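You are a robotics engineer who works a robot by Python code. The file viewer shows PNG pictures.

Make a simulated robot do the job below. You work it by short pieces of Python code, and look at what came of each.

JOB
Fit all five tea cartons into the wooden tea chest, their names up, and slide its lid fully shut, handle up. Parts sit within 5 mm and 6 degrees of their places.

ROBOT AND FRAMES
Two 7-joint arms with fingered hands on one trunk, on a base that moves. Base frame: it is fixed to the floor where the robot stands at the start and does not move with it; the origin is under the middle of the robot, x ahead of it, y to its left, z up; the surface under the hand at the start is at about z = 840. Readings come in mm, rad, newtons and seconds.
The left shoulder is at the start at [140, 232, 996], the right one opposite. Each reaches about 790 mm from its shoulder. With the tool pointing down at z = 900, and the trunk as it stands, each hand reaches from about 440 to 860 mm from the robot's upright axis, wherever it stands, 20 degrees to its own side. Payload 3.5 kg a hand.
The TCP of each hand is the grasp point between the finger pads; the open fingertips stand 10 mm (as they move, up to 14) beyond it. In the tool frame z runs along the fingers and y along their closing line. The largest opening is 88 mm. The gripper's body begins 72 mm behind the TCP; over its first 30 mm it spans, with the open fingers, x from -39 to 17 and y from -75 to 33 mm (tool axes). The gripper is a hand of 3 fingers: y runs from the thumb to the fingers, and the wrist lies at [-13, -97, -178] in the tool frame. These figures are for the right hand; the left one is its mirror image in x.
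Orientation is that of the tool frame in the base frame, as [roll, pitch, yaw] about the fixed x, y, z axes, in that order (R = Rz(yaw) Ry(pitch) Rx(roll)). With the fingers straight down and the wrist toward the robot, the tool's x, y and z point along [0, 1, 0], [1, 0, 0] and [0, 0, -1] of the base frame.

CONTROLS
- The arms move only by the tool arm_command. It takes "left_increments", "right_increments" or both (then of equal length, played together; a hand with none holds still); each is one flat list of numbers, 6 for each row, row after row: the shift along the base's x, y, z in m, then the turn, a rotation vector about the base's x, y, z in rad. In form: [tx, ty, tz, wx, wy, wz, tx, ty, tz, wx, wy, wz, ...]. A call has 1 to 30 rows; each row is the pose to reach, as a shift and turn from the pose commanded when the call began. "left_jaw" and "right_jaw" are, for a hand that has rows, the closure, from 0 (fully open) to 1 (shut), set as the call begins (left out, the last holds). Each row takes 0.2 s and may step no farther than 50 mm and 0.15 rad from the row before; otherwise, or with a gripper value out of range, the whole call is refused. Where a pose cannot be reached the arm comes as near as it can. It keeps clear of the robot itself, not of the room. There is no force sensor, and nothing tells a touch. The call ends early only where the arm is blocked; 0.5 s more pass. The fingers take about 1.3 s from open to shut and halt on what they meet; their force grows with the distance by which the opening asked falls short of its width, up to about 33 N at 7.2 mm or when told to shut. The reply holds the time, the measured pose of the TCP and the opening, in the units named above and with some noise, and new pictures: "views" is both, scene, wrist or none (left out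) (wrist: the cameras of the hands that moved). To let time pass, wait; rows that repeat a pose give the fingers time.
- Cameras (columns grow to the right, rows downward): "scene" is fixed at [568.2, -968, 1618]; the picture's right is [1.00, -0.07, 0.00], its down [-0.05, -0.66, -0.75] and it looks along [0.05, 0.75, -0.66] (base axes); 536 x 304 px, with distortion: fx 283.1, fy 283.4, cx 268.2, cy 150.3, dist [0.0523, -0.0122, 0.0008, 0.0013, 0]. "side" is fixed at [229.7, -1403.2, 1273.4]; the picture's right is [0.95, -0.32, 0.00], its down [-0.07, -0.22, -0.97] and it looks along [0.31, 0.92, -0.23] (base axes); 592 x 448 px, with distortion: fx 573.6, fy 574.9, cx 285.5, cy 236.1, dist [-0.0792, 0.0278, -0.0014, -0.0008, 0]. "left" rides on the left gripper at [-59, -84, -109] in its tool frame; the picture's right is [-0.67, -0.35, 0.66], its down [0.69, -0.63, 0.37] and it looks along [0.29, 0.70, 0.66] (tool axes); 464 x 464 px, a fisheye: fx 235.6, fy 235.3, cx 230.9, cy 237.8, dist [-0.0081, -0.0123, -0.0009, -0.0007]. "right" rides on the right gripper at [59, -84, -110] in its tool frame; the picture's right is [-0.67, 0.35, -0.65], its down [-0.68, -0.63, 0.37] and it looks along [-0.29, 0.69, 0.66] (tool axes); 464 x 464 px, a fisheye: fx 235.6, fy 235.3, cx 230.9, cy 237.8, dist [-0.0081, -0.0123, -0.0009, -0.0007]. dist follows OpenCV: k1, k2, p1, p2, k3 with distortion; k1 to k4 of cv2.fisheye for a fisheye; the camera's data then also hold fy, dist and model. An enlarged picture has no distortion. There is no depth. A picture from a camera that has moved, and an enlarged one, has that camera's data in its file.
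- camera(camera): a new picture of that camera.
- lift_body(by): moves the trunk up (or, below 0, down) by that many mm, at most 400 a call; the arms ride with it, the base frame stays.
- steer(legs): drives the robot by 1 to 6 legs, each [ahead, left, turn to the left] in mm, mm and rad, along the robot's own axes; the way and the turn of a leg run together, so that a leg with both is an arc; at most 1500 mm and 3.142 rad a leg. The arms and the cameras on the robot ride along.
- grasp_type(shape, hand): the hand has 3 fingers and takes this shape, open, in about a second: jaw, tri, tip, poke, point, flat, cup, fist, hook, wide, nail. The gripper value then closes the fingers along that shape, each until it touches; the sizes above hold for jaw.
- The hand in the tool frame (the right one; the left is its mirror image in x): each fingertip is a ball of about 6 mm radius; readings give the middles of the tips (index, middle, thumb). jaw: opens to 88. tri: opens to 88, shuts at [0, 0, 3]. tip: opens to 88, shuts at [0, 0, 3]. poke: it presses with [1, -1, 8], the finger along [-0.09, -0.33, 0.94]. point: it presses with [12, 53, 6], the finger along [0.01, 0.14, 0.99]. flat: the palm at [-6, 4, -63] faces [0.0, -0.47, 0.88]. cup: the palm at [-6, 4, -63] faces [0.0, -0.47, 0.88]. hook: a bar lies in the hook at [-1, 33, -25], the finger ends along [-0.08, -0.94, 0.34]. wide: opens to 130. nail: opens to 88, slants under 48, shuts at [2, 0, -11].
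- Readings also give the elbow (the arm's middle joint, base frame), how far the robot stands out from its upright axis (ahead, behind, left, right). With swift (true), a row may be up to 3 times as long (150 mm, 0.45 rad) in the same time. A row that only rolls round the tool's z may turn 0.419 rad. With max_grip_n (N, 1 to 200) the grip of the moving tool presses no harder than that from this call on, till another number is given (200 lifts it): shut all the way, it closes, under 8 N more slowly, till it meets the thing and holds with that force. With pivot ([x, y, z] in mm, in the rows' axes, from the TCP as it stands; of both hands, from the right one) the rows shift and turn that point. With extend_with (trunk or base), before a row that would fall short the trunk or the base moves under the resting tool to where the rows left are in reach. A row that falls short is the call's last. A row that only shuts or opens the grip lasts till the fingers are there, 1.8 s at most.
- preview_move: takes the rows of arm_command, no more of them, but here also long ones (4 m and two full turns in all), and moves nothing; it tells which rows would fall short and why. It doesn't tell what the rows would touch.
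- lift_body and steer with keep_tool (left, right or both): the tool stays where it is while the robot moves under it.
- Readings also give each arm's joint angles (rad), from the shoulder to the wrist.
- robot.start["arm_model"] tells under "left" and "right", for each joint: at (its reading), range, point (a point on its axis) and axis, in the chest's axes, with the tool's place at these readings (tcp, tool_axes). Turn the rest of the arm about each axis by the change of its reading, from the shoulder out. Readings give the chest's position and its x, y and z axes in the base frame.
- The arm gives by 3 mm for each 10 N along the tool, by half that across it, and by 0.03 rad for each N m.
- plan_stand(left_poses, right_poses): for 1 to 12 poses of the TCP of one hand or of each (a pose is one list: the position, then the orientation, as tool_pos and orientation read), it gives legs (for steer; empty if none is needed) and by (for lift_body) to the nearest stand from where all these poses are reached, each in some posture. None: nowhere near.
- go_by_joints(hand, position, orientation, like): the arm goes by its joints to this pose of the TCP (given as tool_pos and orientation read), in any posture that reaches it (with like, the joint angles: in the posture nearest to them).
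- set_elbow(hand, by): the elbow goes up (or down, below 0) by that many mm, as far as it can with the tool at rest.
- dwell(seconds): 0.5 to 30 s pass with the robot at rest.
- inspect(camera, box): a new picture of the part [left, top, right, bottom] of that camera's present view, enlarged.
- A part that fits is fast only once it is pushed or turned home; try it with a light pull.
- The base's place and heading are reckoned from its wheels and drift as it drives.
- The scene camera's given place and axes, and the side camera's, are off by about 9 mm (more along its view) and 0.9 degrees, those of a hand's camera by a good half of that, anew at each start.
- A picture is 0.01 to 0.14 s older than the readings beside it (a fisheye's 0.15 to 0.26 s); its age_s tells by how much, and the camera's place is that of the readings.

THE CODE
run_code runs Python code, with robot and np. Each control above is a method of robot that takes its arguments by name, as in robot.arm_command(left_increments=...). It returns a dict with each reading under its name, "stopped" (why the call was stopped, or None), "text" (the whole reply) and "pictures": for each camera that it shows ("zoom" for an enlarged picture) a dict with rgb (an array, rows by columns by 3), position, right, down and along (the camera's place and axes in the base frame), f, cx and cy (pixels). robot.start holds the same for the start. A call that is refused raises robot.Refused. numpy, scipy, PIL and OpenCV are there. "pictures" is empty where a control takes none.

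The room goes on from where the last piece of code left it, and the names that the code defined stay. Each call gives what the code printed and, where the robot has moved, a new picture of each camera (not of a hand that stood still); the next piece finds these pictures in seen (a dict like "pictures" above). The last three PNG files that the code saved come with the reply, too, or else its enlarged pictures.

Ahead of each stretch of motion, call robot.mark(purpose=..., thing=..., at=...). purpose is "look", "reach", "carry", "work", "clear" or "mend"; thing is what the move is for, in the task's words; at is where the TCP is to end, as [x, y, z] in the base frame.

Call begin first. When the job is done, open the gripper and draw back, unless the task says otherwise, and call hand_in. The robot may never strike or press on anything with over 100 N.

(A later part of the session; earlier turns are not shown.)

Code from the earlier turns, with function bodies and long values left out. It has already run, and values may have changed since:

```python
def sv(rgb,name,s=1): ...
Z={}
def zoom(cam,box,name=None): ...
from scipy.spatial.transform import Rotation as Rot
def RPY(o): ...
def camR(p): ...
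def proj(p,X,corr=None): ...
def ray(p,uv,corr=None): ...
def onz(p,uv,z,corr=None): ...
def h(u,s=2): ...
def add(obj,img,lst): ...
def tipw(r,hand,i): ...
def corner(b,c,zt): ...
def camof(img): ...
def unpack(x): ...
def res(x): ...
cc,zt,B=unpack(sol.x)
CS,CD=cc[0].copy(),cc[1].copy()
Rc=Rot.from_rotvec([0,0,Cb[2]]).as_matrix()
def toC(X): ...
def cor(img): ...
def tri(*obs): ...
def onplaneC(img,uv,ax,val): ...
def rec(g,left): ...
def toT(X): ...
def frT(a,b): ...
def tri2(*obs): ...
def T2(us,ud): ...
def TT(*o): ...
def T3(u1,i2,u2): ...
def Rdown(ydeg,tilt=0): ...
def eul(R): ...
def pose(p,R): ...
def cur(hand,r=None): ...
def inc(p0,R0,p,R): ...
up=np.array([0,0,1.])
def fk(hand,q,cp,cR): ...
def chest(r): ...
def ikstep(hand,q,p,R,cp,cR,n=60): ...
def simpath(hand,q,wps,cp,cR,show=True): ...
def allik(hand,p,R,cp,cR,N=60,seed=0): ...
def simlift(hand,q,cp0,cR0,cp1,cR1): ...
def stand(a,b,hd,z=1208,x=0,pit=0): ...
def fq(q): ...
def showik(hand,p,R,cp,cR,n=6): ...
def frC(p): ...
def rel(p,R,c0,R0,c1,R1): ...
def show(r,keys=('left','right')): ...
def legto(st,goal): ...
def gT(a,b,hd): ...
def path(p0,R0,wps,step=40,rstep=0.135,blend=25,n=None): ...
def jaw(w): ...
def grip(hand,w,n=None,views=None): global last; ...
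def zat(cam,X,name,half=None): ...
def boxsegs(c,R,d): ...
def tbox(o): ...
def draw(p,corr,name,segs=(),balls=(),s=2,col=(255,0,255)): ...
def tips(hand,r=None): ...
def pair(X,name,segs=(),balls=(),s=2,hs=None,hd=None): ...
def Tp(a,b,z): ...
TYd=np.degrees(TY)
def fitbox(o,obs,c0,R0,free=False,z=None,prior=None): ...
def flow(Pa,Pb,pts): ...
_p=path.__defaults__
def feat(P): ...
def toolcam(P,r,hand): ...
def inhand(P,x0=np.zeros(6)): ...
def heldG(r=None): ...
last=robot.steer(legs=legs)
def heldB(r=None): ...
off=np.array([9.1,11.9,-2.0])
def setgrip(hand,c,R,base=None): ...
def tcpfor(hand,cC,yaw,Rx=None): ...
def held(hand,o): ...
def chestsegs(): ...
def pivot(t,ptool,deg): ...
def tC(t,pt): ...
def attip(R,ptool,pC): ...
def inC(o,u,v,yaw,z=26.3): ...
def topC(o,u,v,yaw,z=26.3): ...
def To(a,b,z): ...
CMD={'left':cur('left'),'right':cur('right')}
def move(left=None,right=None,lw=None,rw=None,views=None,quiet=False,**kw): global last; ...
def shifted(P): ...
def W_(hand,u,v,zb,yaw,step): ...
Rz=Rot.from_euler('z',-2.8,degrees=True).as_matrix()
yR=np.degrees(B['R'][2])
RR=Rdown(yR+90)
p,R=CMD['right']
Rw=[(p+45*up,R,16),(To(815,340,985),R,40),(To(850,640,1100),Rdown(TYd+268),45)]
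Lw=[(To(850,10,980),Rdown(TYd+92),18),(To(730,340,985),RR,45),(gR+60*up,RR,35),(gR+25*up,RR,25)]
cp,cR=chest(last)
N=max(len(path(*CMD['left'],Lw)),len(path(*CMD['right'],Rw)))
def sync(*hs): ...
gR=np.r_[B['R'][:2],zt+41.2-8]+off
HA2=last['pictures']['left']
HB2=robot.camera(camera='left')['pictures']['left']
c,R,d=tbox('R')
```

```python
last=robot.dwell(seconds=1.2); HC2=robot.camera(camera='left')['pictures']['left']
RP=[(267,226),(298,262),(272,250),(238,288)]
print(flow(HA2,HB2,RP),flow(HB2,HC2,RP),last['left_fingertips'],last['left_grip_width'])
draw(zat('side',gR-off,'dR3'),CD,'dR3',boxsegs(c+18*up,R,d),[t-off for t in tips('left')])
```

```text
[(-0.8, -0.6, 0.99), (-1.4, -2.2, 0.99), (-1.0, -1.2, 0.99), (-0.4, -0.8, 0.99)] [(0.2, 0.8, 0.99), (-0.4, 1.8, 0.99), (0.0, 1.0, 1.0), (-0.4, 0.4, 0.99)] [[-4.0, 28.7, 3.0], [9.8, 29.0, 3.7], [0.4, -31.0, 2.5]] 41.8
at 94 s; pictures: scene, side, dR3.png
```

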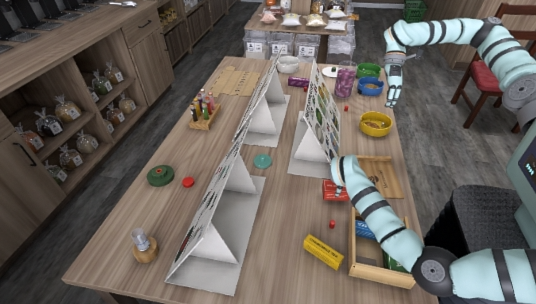

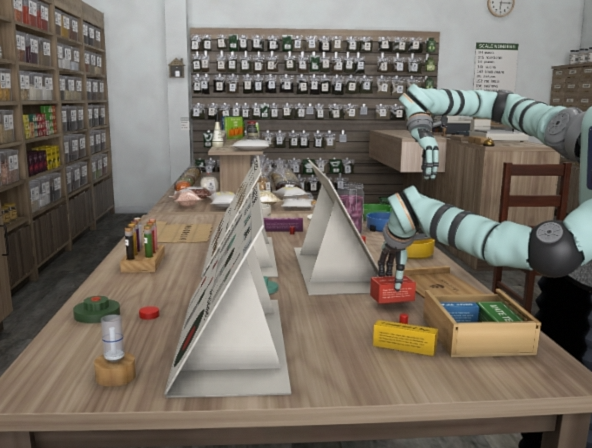

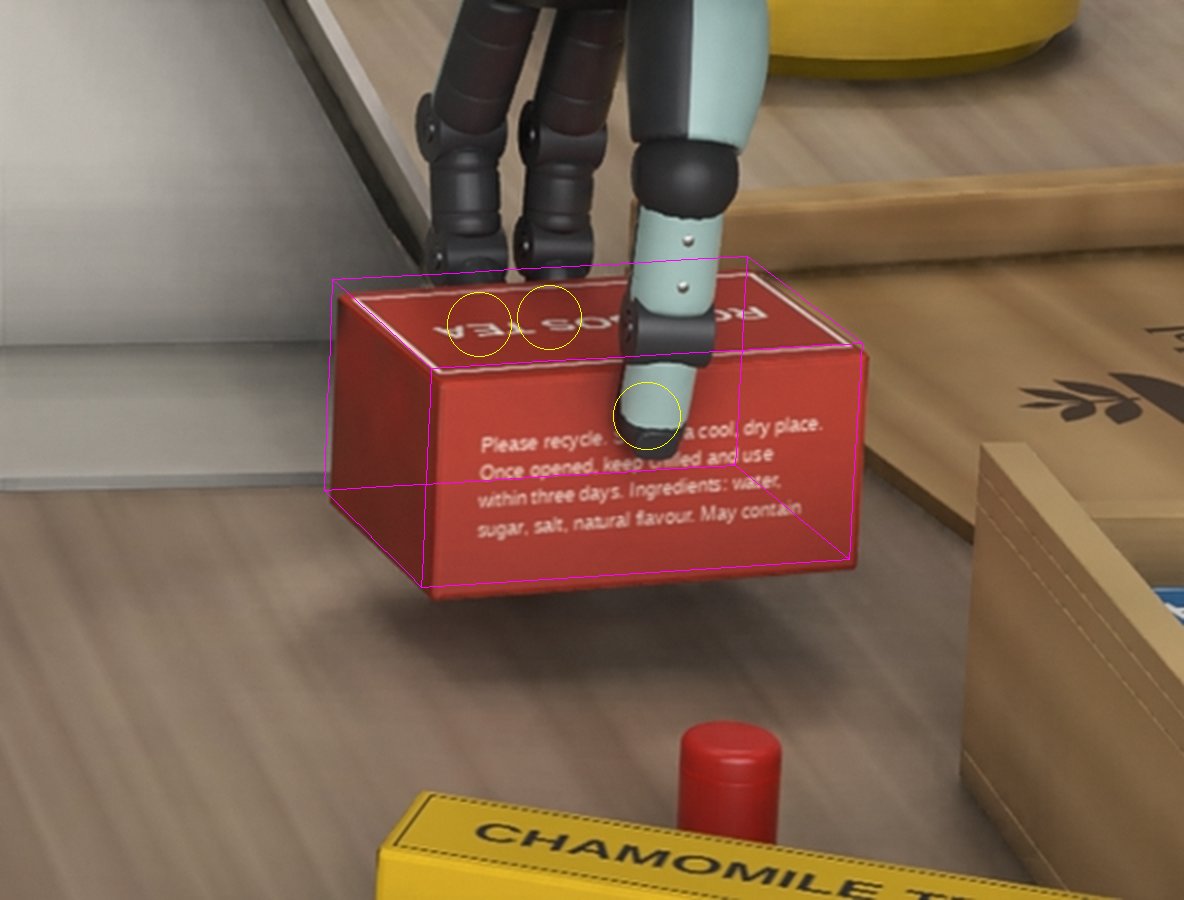

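```python
sync(); setgrip('left',c+18*up+np.array([0.3,-1.8,-1.3]),R)
t1=tcpfor('left',[-46,5,100],82); t2=tcpfor('left',[-40.5,-13.3,86],90)
p,Rt=CMD['left']
path.__defaults__=(40,0.10,25,None)
move(left=[(p+Rc@np.array([3,-8,58]),Rt,16),t1+(25,),t2+(12,)])
path.__defaults__=_p
pair(frC([-20,-10,65]),'R4',[],hs=56,hd=60)
```

```text
left t 98.3 rows 20 C [-42.2 -13.5 101.6] err [-0.1  1.7  0.9] [0.13, 0.02, 0.06] w 41.6 q [0.75, 0.56, -0.84, 2.23, 1.19, -2.33, 2.05] elbowT [ 946.5  -41.6 1013.5]
at 98 s; pictures: scene, left, side, cR4.png, dR4.png
```

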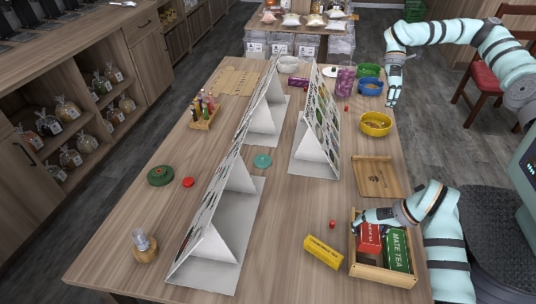

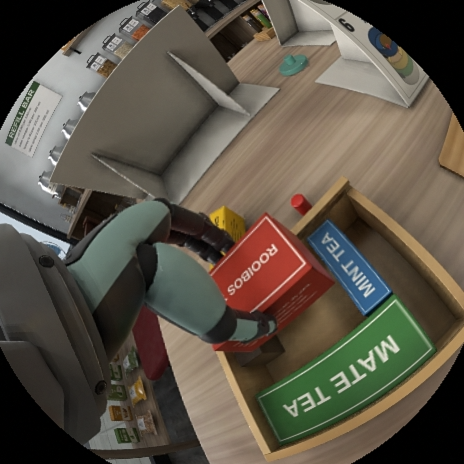

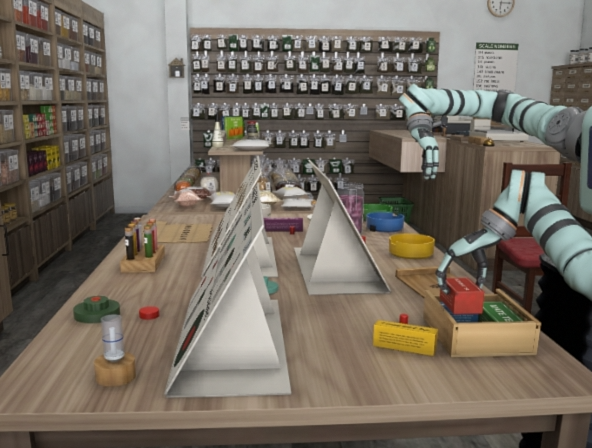

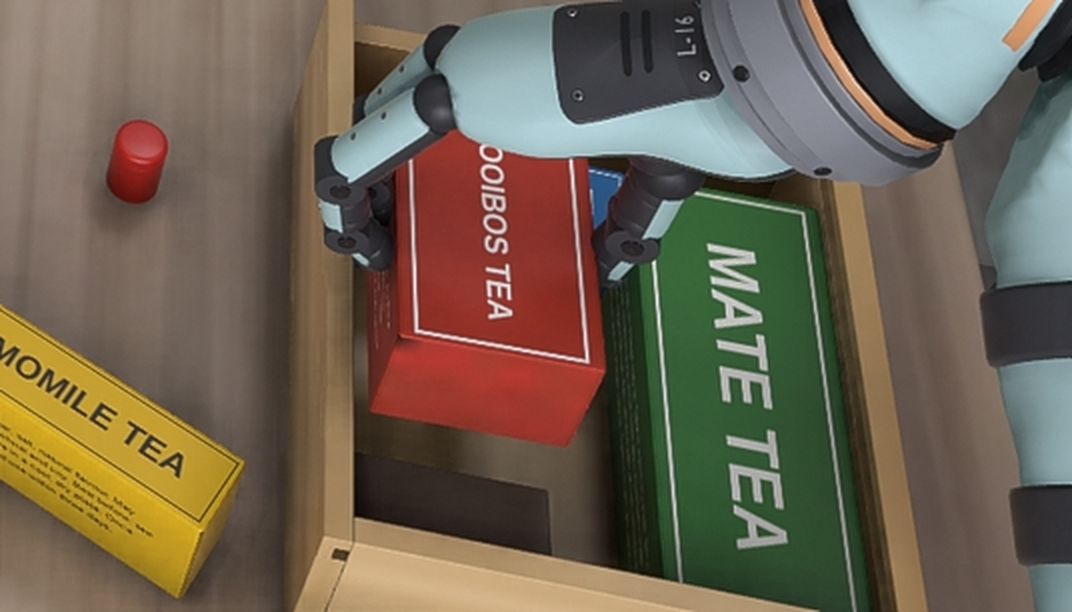

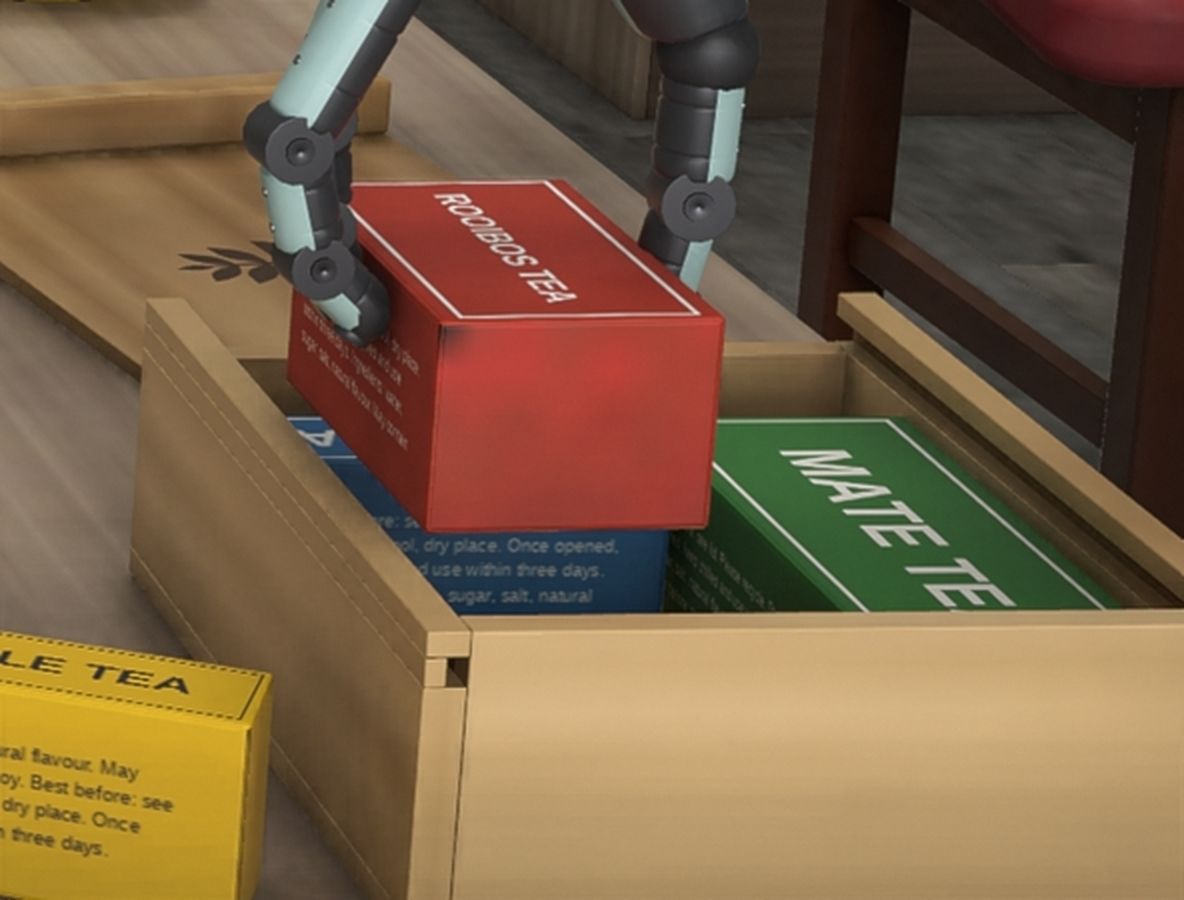

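```python
c,R,_=held('left','R'); print('pred',toC(c))
cr,Rr_=fitbox('R',{'cR4':[((-1,1,1),(400,337)),((-1,-1,1),(606,372)),((-1,1,0),(369,411)),((-1,-1,0),(569,446))],
 'dR4':[((-1,1,1),(440,323)),((-1,-1,1),(725,318)),((-1,1,0),(426,532)),((-1,-1,0),(708,527)),((1,-1,1),(564,179)),((1,1,0),(287,378))]},c,R,free=True)
print('B near edge',toC(onz(Z['cB8'],h((331,255)),zt+46.8,CS)),toC(onz(Z['cB8'],h((331,340)),zt+5.8,CS)),toC(onz(Z['cB8'],h((577,393)),zt+5.8,CS)),'far',toC(onz(Z['cB8'],h((331,176)),zt+46.8,CS)),toC(onz(Z['cR4'],h((623,171)),zt+46.8,CS)))
print('block',[toC(onz(Z['cR4'],h((549,489)),zt+z,CS)) for z in (45,46.8)])
print([toC(t-off) for t in tips('left')])
```

```text
pred [-41.1 -11.6  86.9]
R fit rms 0.65 max 1.15 c [ 852.  -570.7  929.3] C [-40.8 -12.7  86. ] rot in C [-0.35, -0.69, 90.99]
B near edge [-67.2  30.6  46.8] [-59.4  31.4   5.8] [ 6.9 29.2  5.8] far [-67.2  56.5  46.8] [12.9 55.3 46.8]
block [array([-13.9, -54.8,  45. ]), array([-14.4, -55.9,  46.8])]
[array([-70.9,  -9.5,  98.6]), array([-71.2, -23.3,  97.9]), array([-11.2, -13.8,  99.1])]
at 98 s; pictures: none, as the robot has not moved
```

```python
setgrip('left',cr,Rr_,CMD['left'])
move(left=[W_('left',-41.0,-12.8,58,90,7),W_('left',-42.2,-12.8,50,90,6),W_('left',-42.5,-12.8,37,90,5)])
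print([toC(t-off) for t in tips('left')])
pair(frC([-20,-10,55]),'R5',topC('R',-42.5,-12.8,90,57.5),hs=56,hd=60)
```

```text
left t 99.9 rows 7 C [-43.1 -15.2  73.1] err [ 0.2 -0.2  0.9] [-0.04, -0.15, 0.08] w 41.6 q [0.72, 0.57, -0.9, 2.19, 1.05, -2.19, 1.96] elbowT [ 953.8  -48.  1011.8]
[array([-71.7, -10.8,  70.1]), array([-72.2, -24.6,  69.6]), array([-12.1, -16.1,  70.6])]
at 100 s; pictures: scene, left, side, cR5.png, dR5.png
```

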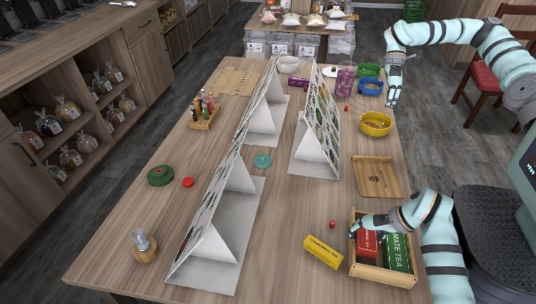

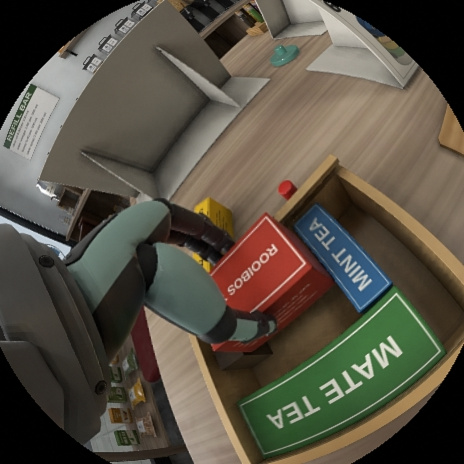

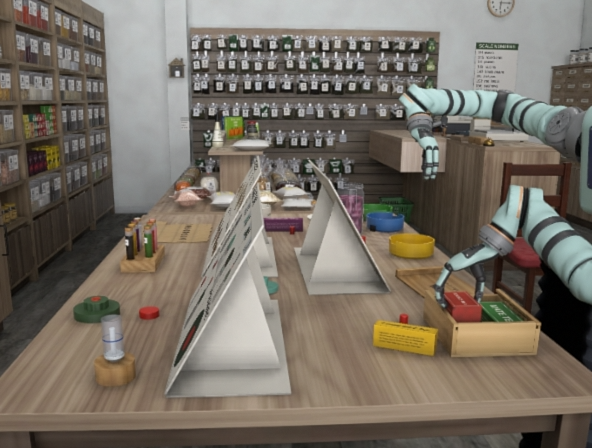

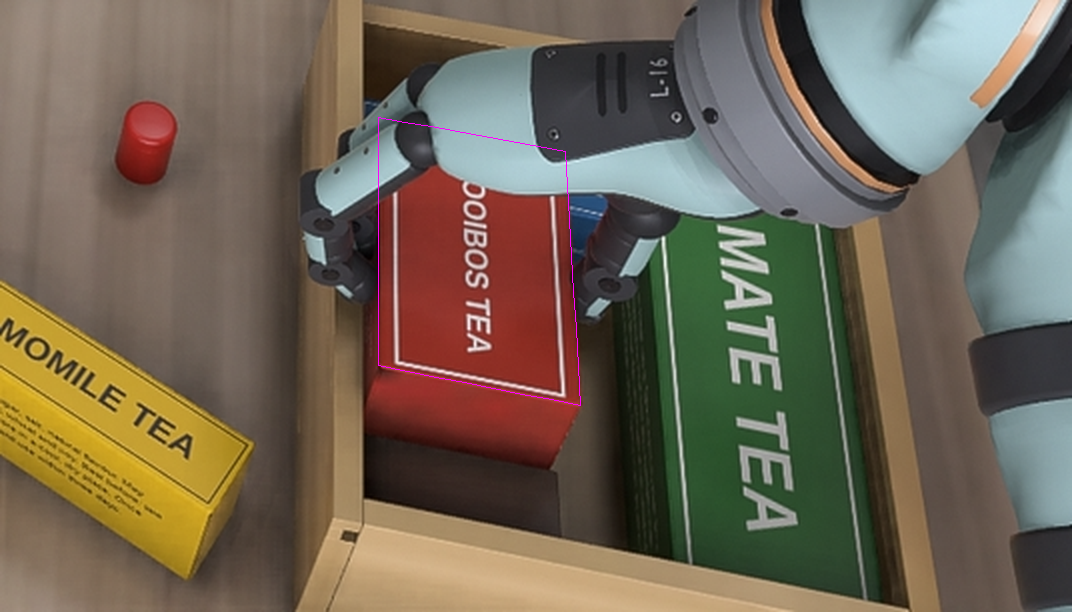

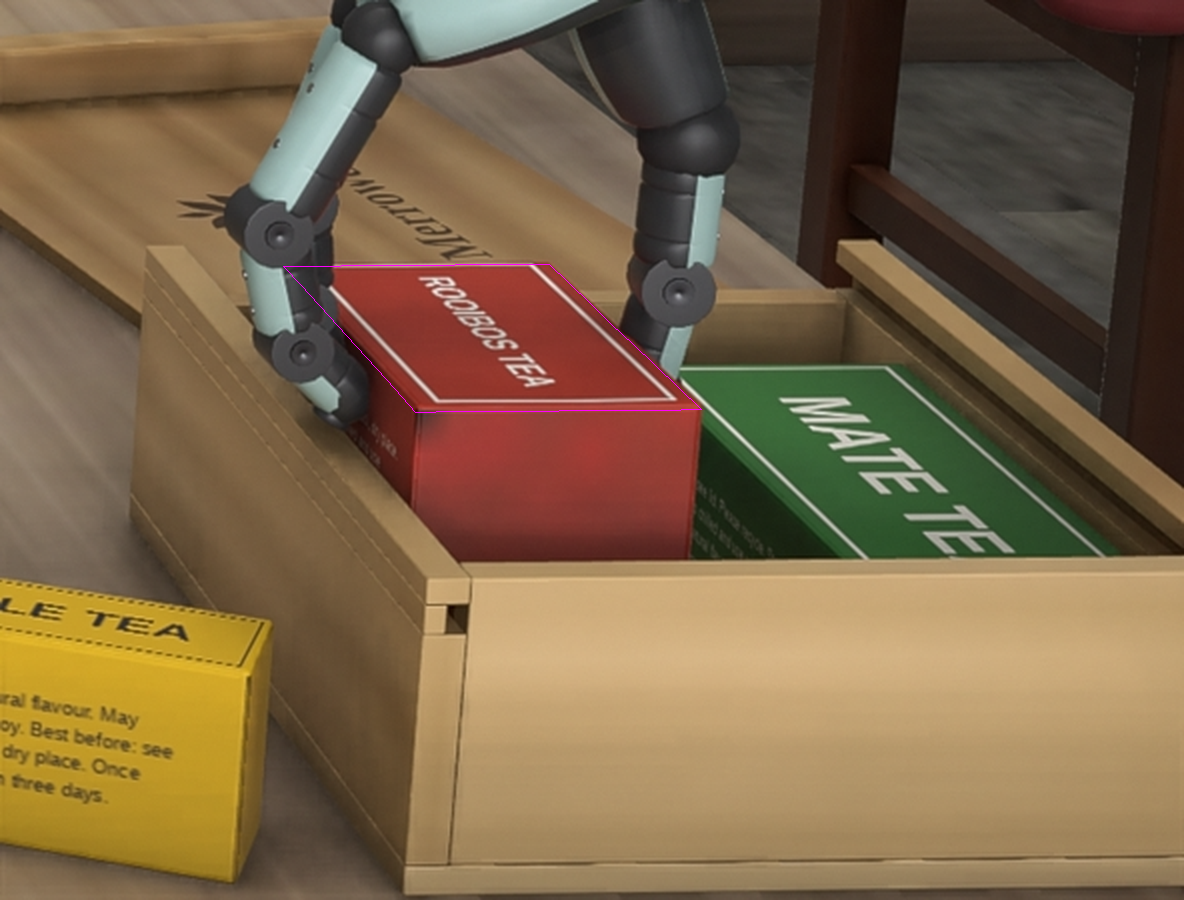

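```python
robot.mark(purpose='clear',thing='rooibos tea carton',at=[float(v) for v in CMD['left'][0]+30*up])
grip('left',62)
pair(frC([-20,-10,55]),'R6',topC('R',-42.5,-12.8,90),hs=56,hd=60)
```

```text
left width 63.1 [[-4.7, 36.9, 3.8], [10.6, 37.5, 4.4], [-0.3, -37.8, 2.1]] None
at 101 s; pictures: scene, left, side, cR6.png, dR6.png
```

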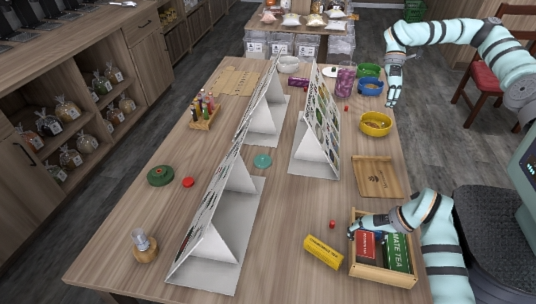

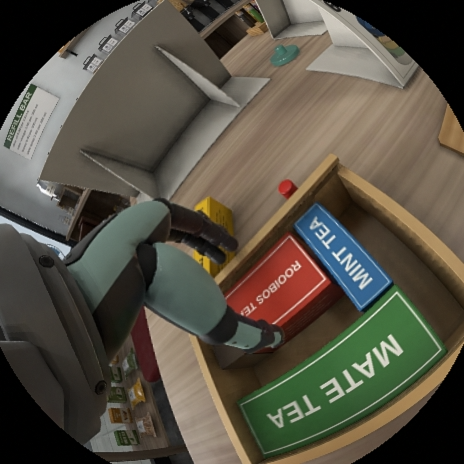

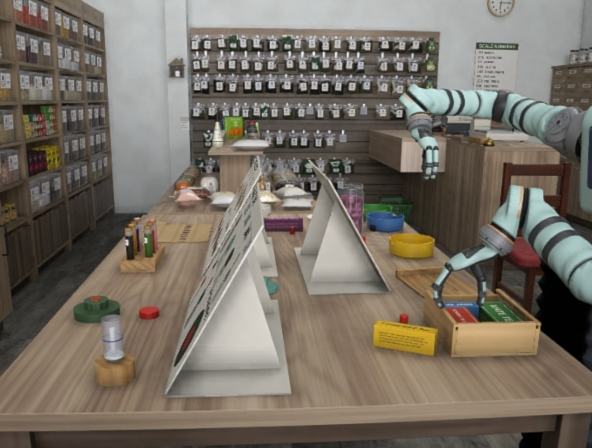

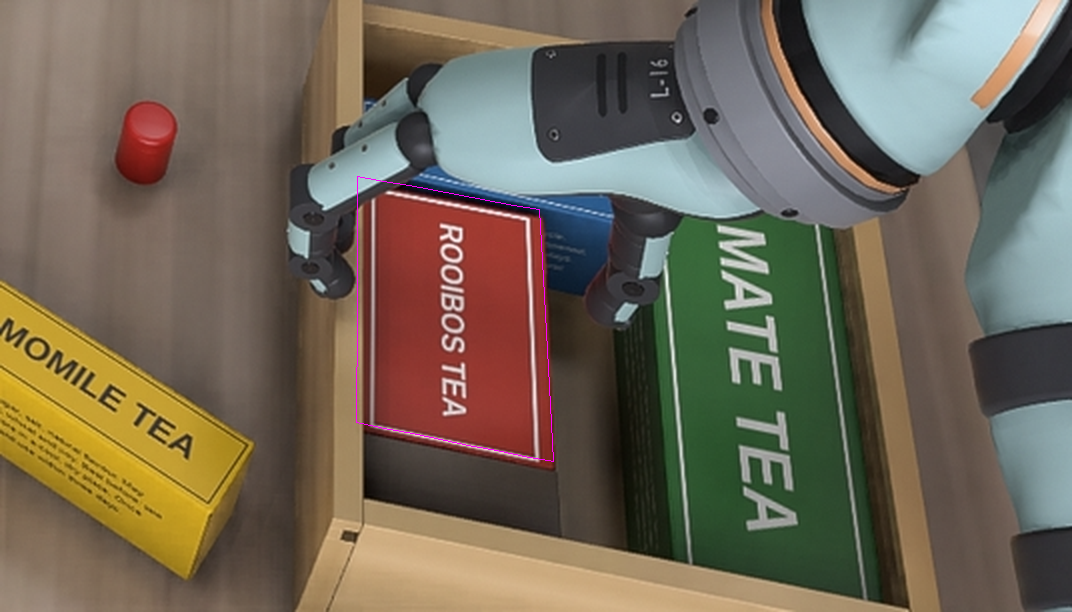

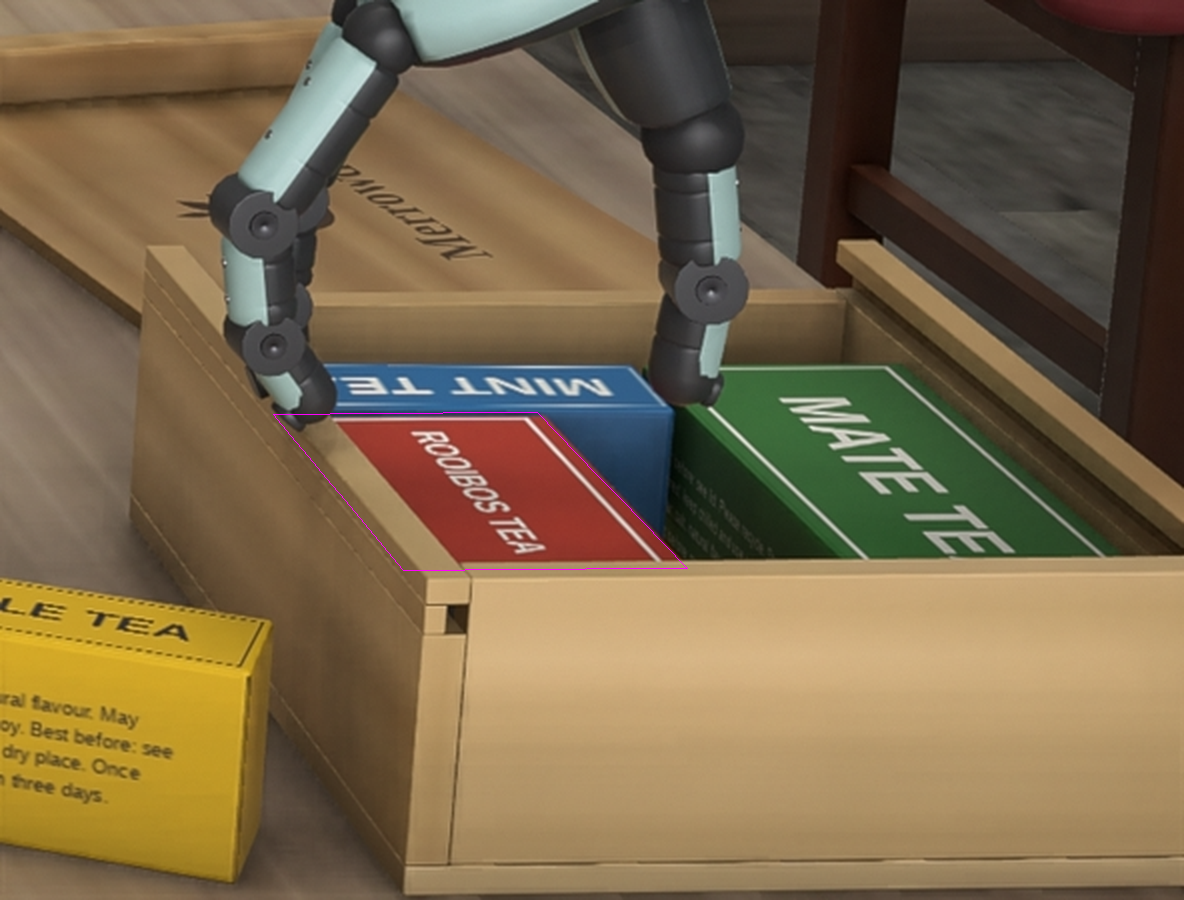

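```python
sync('left')
yY=np.degrees(B['Y'][2]); RY=Rdown(yY+90); gY=np.r_[B['Y'][:2],zt+41.1-6.5]+off
p,Rt=CMD['left']
Lw=[(p+22*up,Rt,14),(gY+60*up,RY,30),(gY+22*up,RY,20)]
cp,cR=chest(last); simpath('left',last['left_joint angles'],[w[:2] for w in Lw]+[(gY,RY)],cp,cR)
print(robot.preview_move(left_increments=[float(v) for w in Lw+[(gY,RY)] for v in inc(*CMD['left'],*w[:2])])['text'])
robot.mark(purpose='reach',thing='chamomile tea carton',at=[float(v) for v in gY])
move(left=Lw,lw=46)
pair(gY-off+5*up,'Y1',boxsegs(*tbox('Y')),[t-off for t in tips('left')])
draw(zat('scene',frC([0,0,46]),'cY1b',52),CS,'cY1b',topC('R',-42.2,-14,90)+topC('B',-27.5,43,180)+topC('G',42.1,-14.7,-90))
```

```text
left q [0.74, 0.57, -0.85, 2.2, 1.14, -2.26, 1.99] err 0.000 elbow T [ 949.5  -41.3 1015.4] wrist T [ 891.2  222.1 1114.2]
left q [1.13, 0.6, -0.83, 1.1, 2.34, -1.86, -0.84] err 0.000 elbow T [ 878.9  -18.4 1111.3] wrist T [ 629.7  124.5 1113.7]
left q [1.08, 0.56, -0.83, 1.03, 2.28, -1.81, -0.93] err 0.000 elbow T [ 883.4   -9.2 1093.7] wrist T [ 629.7  124.5 1075.7]
left q [1.06, 0.52, -0.83, 0.97, 2.24, -1.79, -0.99] err 0.000 elbow T [ 885.7   -2.2 1084.5] wrist T [ 629.7  124.5 1053.7]
every row is in reach
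left fingertips at the last pose, as now bent (base frame): [[772.0, -540.0, 872.0], [761.0, -530.0, 872.0], [718.0, -592.0, 874.0]]
left t 105.8 rows 20 C [-151.4  -51.9   58.3] err [-0.7 -0.8  1.7] [-0.01, -0.15, 0.27] w 45.5 q [1.06, 0.56, -0.78, 1.06, 2.25, -1.84, -0.89] elbowT [ 884.1  -13.5 1086. ]
at 106 s; pictures: scene, left, side, cY1.png, dY1.png, cY1b.png
```

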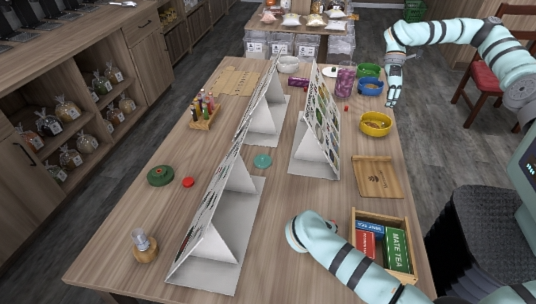

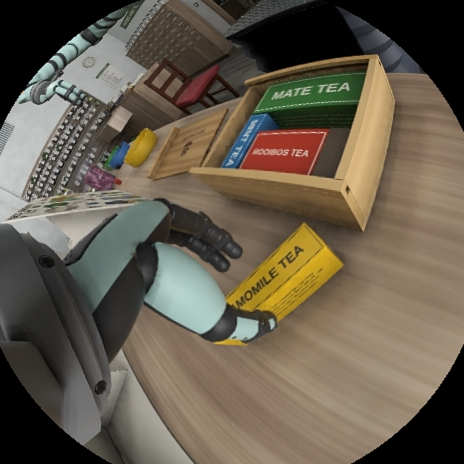

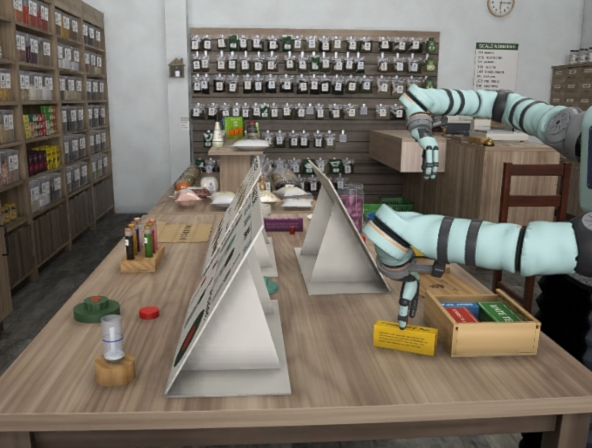

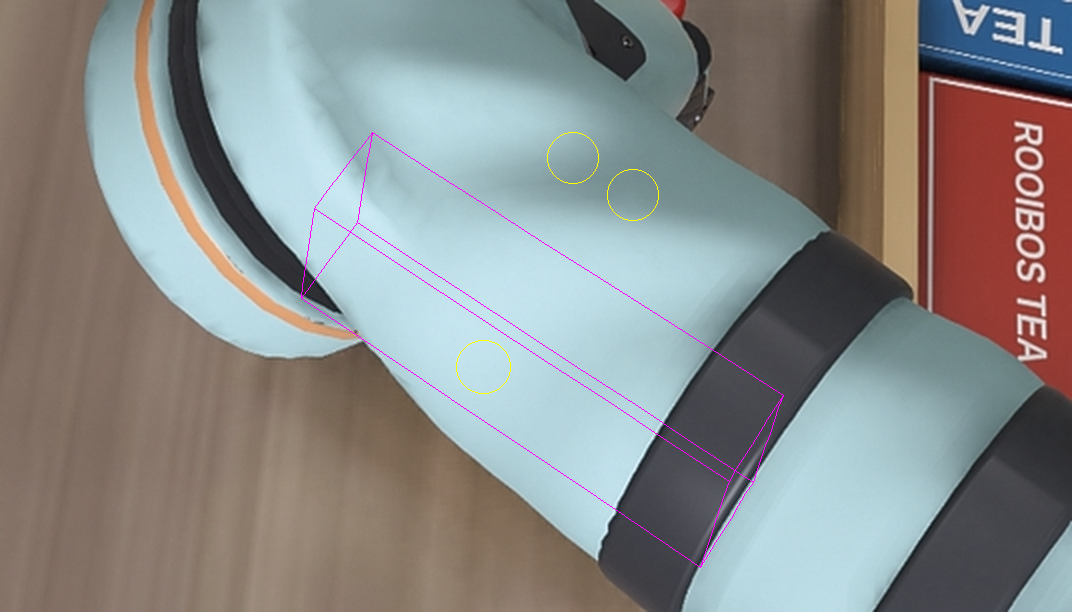

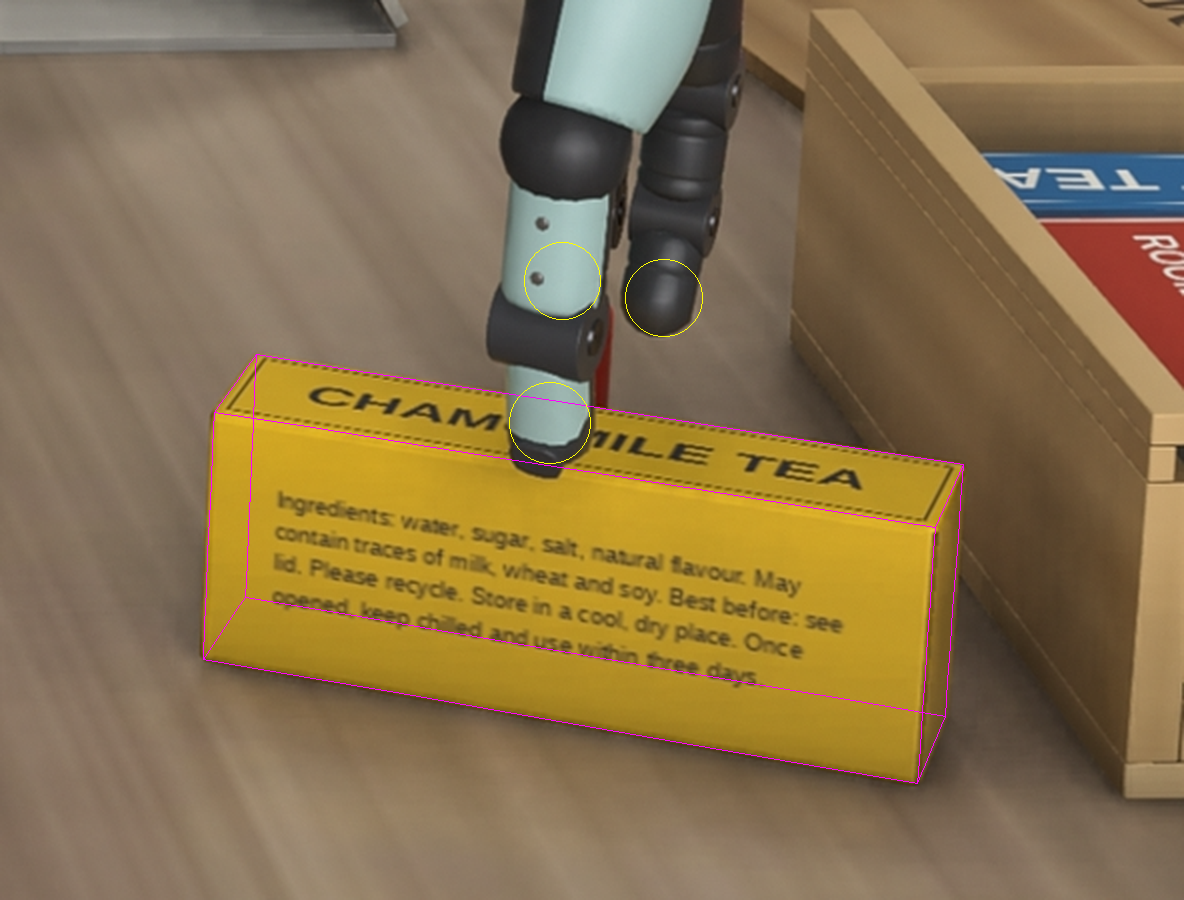

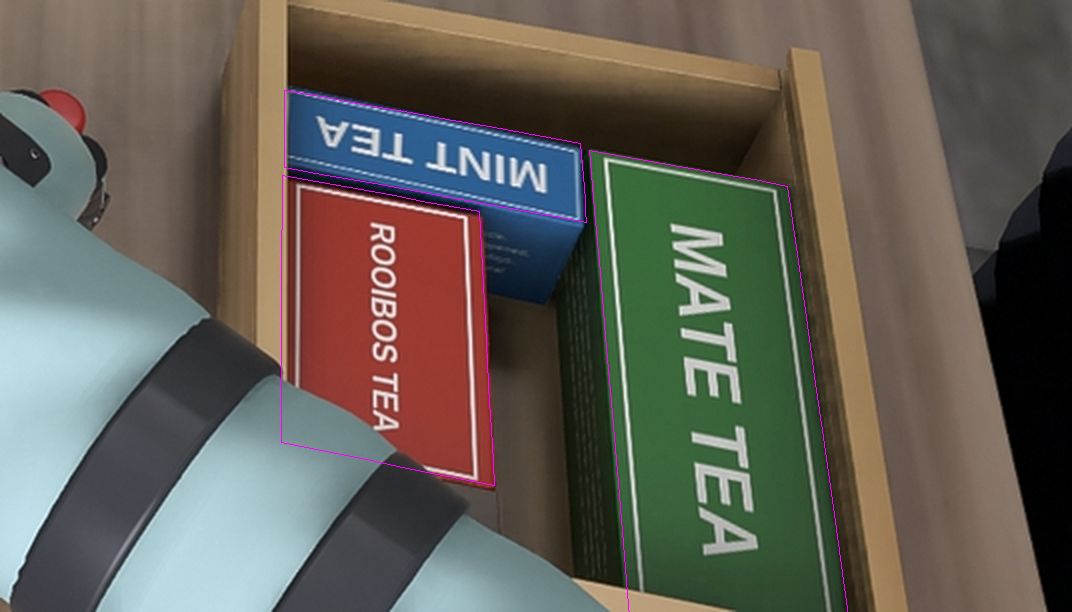

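```python
sync('left'); gY=np.r_[B['Y'][:2],zt+41.1-7.5]+off
move(left=[(gY,RY,12)])
grip('left',0,n=20)
c,R,d=tbox('Y'); setgrip('left',c,R)
robot.mark(purpose='carry',thing='chamomile tea carton into the tea chest',at=[float(v) for v in frC([0.5,-27,57])+off])
move(left=[(gY+3*up,RY,2),(gY+20*up,RY,9)]); print(last['left_fingertips'])
draw(zat('side',gY-off,'dY2'),CD,'dY2',boxsegs(*held('left','Y')),[t-off for t in tips('left')])
```

```text
left t 107.1 rows 4 C [-152.1  -48.9   32. ] err [-0.5  2.3 -1.6] [-0.01, -0.15, 0.27] w 45.5 q [1.03, 0.52, -0.78, 1.01, 2.21, -1.81, -0.95] elbowT [ 888.6   -2.1 1076.3]
left width 19.9 [[-5.5, 14.5, 3.1], [8.6, 16.3, 3.0], [0.1, -17.9, 1.5]] None
left t 110.3 rows 5 C [-151.5  -49.8   52.1] err [-0.2  1.2 -1.5] [-0.01, -0.15, 0.27] w 19.7 q [1.06, 0.55, -0.78, 1.05, 2.24, -1.84, -0.9] elbowT [ 886.2  -10.  1084.2]
[[-5.5, 14.5, 3.1], [8.6, 16.3, 3.0], [-1.2, -17.8, 1.8]]
at 110 s; pictures: scene, left, side, dY2.png
```

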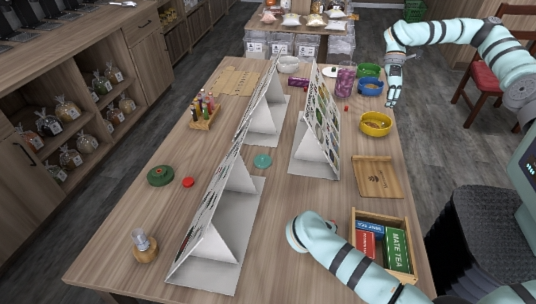

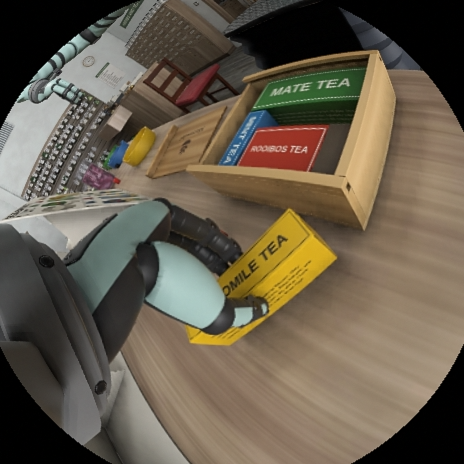

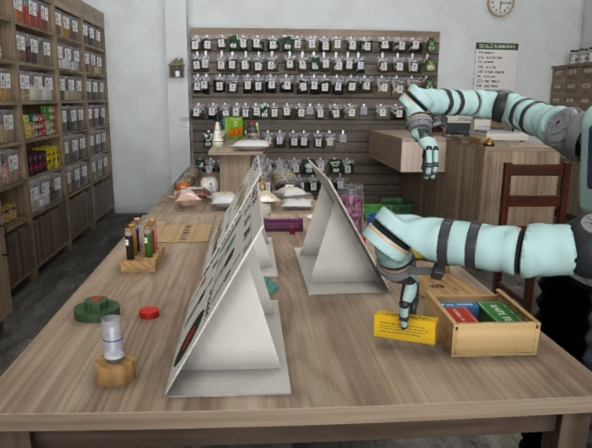

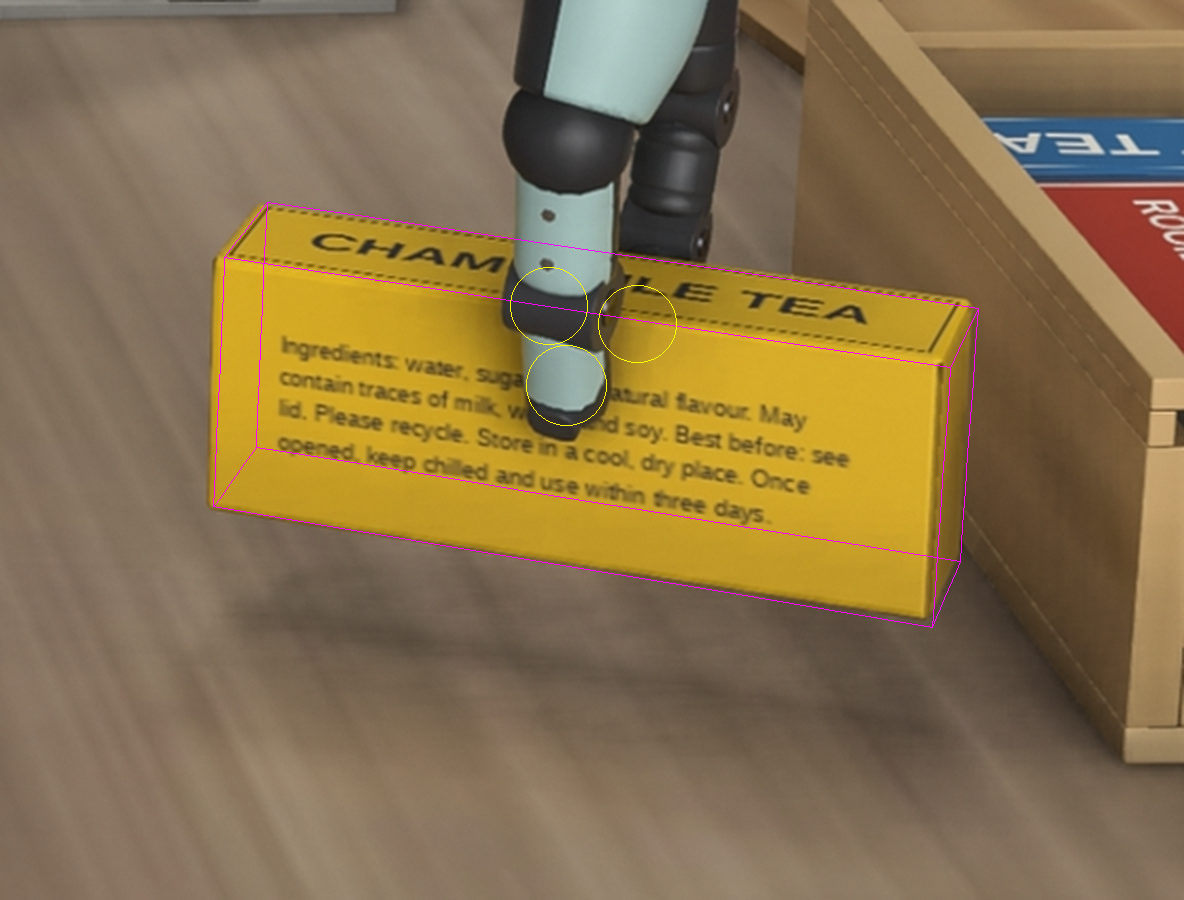

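```python
sync('left'); p,Rt=CMD['left']
t1=tcpfor('left',[-12,-26,100],80); t2=tcpfor('left',[0.5,-26,86],90)
path.__defaults__=(40,0.12,25,None)
move(left=[(p+58*up,Rt,20),t1+(25,),t2+(12,)])
path.__defaults__=_p
pair(frC([0,-20,65]),'Y3',[],hs=56,hd=60)
```

```text
left t 114.9 rows 21 C [ -1.  -28.9  97.1] err [-0.3 -0.9 -0.4] [-0.03, -0.12, 0.07] w 19.7 q [0.81, 0.7, -1.0, 2.38, 1.26, -2.34, 2.29] elbowT [ 938.5  -72.3 1043.1]
at 115 s; pictures: scene, left, side, cY3.png, dY3.png
```

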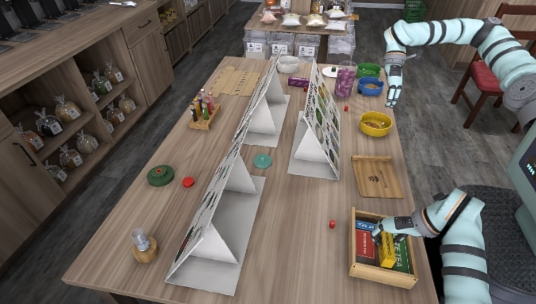

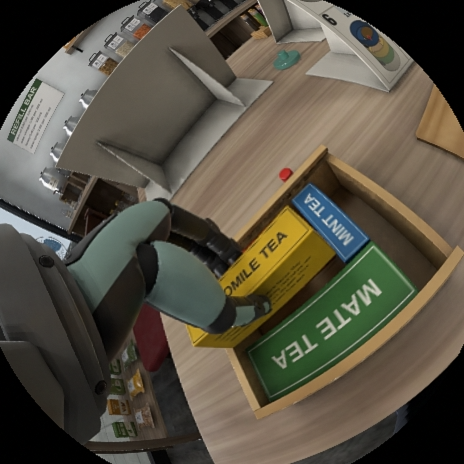

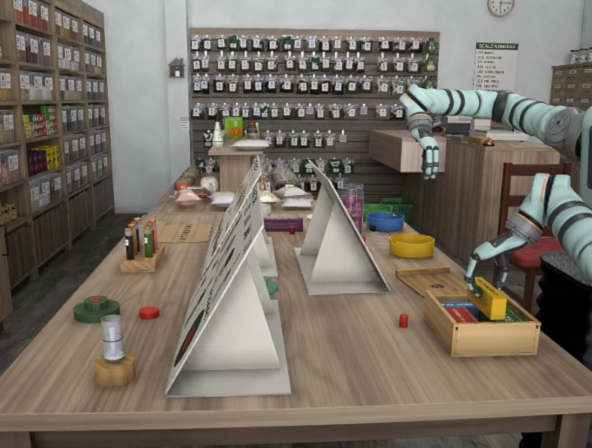

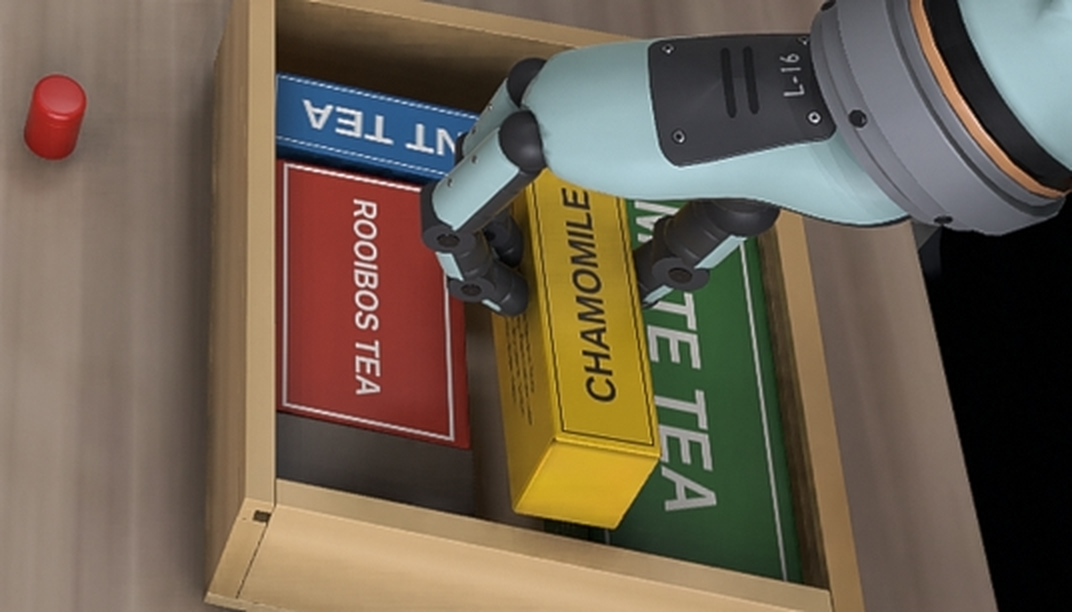

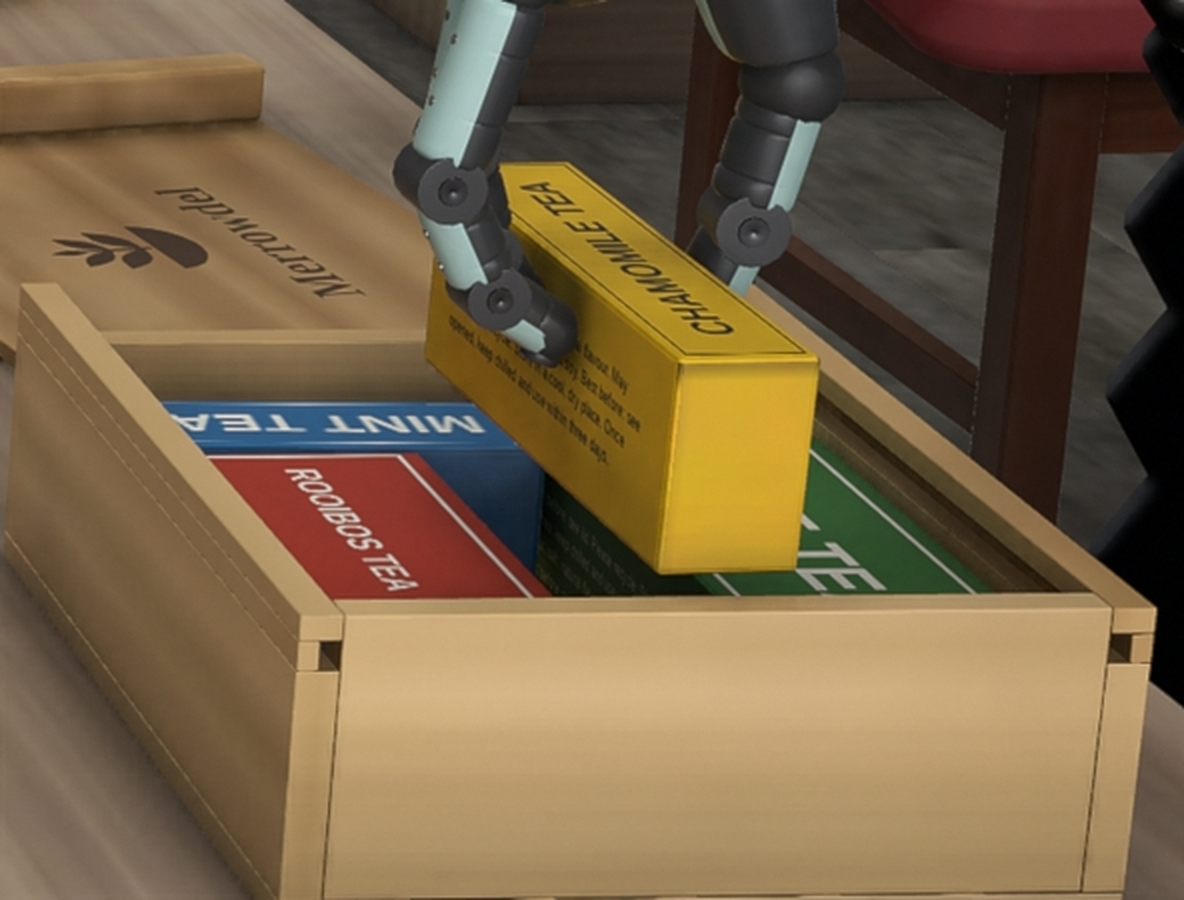

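```python
c,R,_=held('left','Y'); print('pred',toC(c))
cyy,Ry_=fitbox('Y',{'cY3':[((-1,1,1),(554,441)),((-1,-1,1),(660,456)),((-1,1,0),(514,513)),((-1,-1,0),(615,530))],
 'dY3':[((-1,1,1),(677,361)),((-1,-1,1),(819,357)),((-1,1,0),(658,575)),((-1,-1,0),(797,571)),((1,-1,1),(574,161)),((1,1,0),(425,357))]},c,R,free=True)
setgrip('left',cyy,Ry_,CMD['left'])
move(left=[W_('left',0.5,-25.5,63,90,4),W_('left',0.5,-25.5,56,90,5),W_('left',0.5,-27.2,49,90,4)])
print([toC(t-off) for t in tips('left')])
pair(frC([0,-20,55]),'Y4',inC('Y',0.5,-27.2,90,69.5),hs=50,hd=55)
```

```text
pred [  0.5 -26.9  85.6]
Y fit rms 0.58 max 1.34 c [ 887.7 -596.7  929.5] C [  0.8 -27.5  86.2] rot in C [-0.25, -1.35, 92.22]
left t 116.6 rows 6 C [ -1.5 -27.7  80.8] err [-0.3 -0.3 -0.1] [0.16, -0.2, 0.4] w 19.3 q [0.79, 0.7, -1.04, 2.36, 1.16, -2.27, 2.2] elbowT [ 946.8  -69.3 1034.6]
[array([-15.9, -21.9,  77.7]), array([-17.8, -36.4,  78. ]), array([ 17. , -27. ,  79.5])]
at 117 s; pictures: scene, left, side, cY4.png, dY4.png
```

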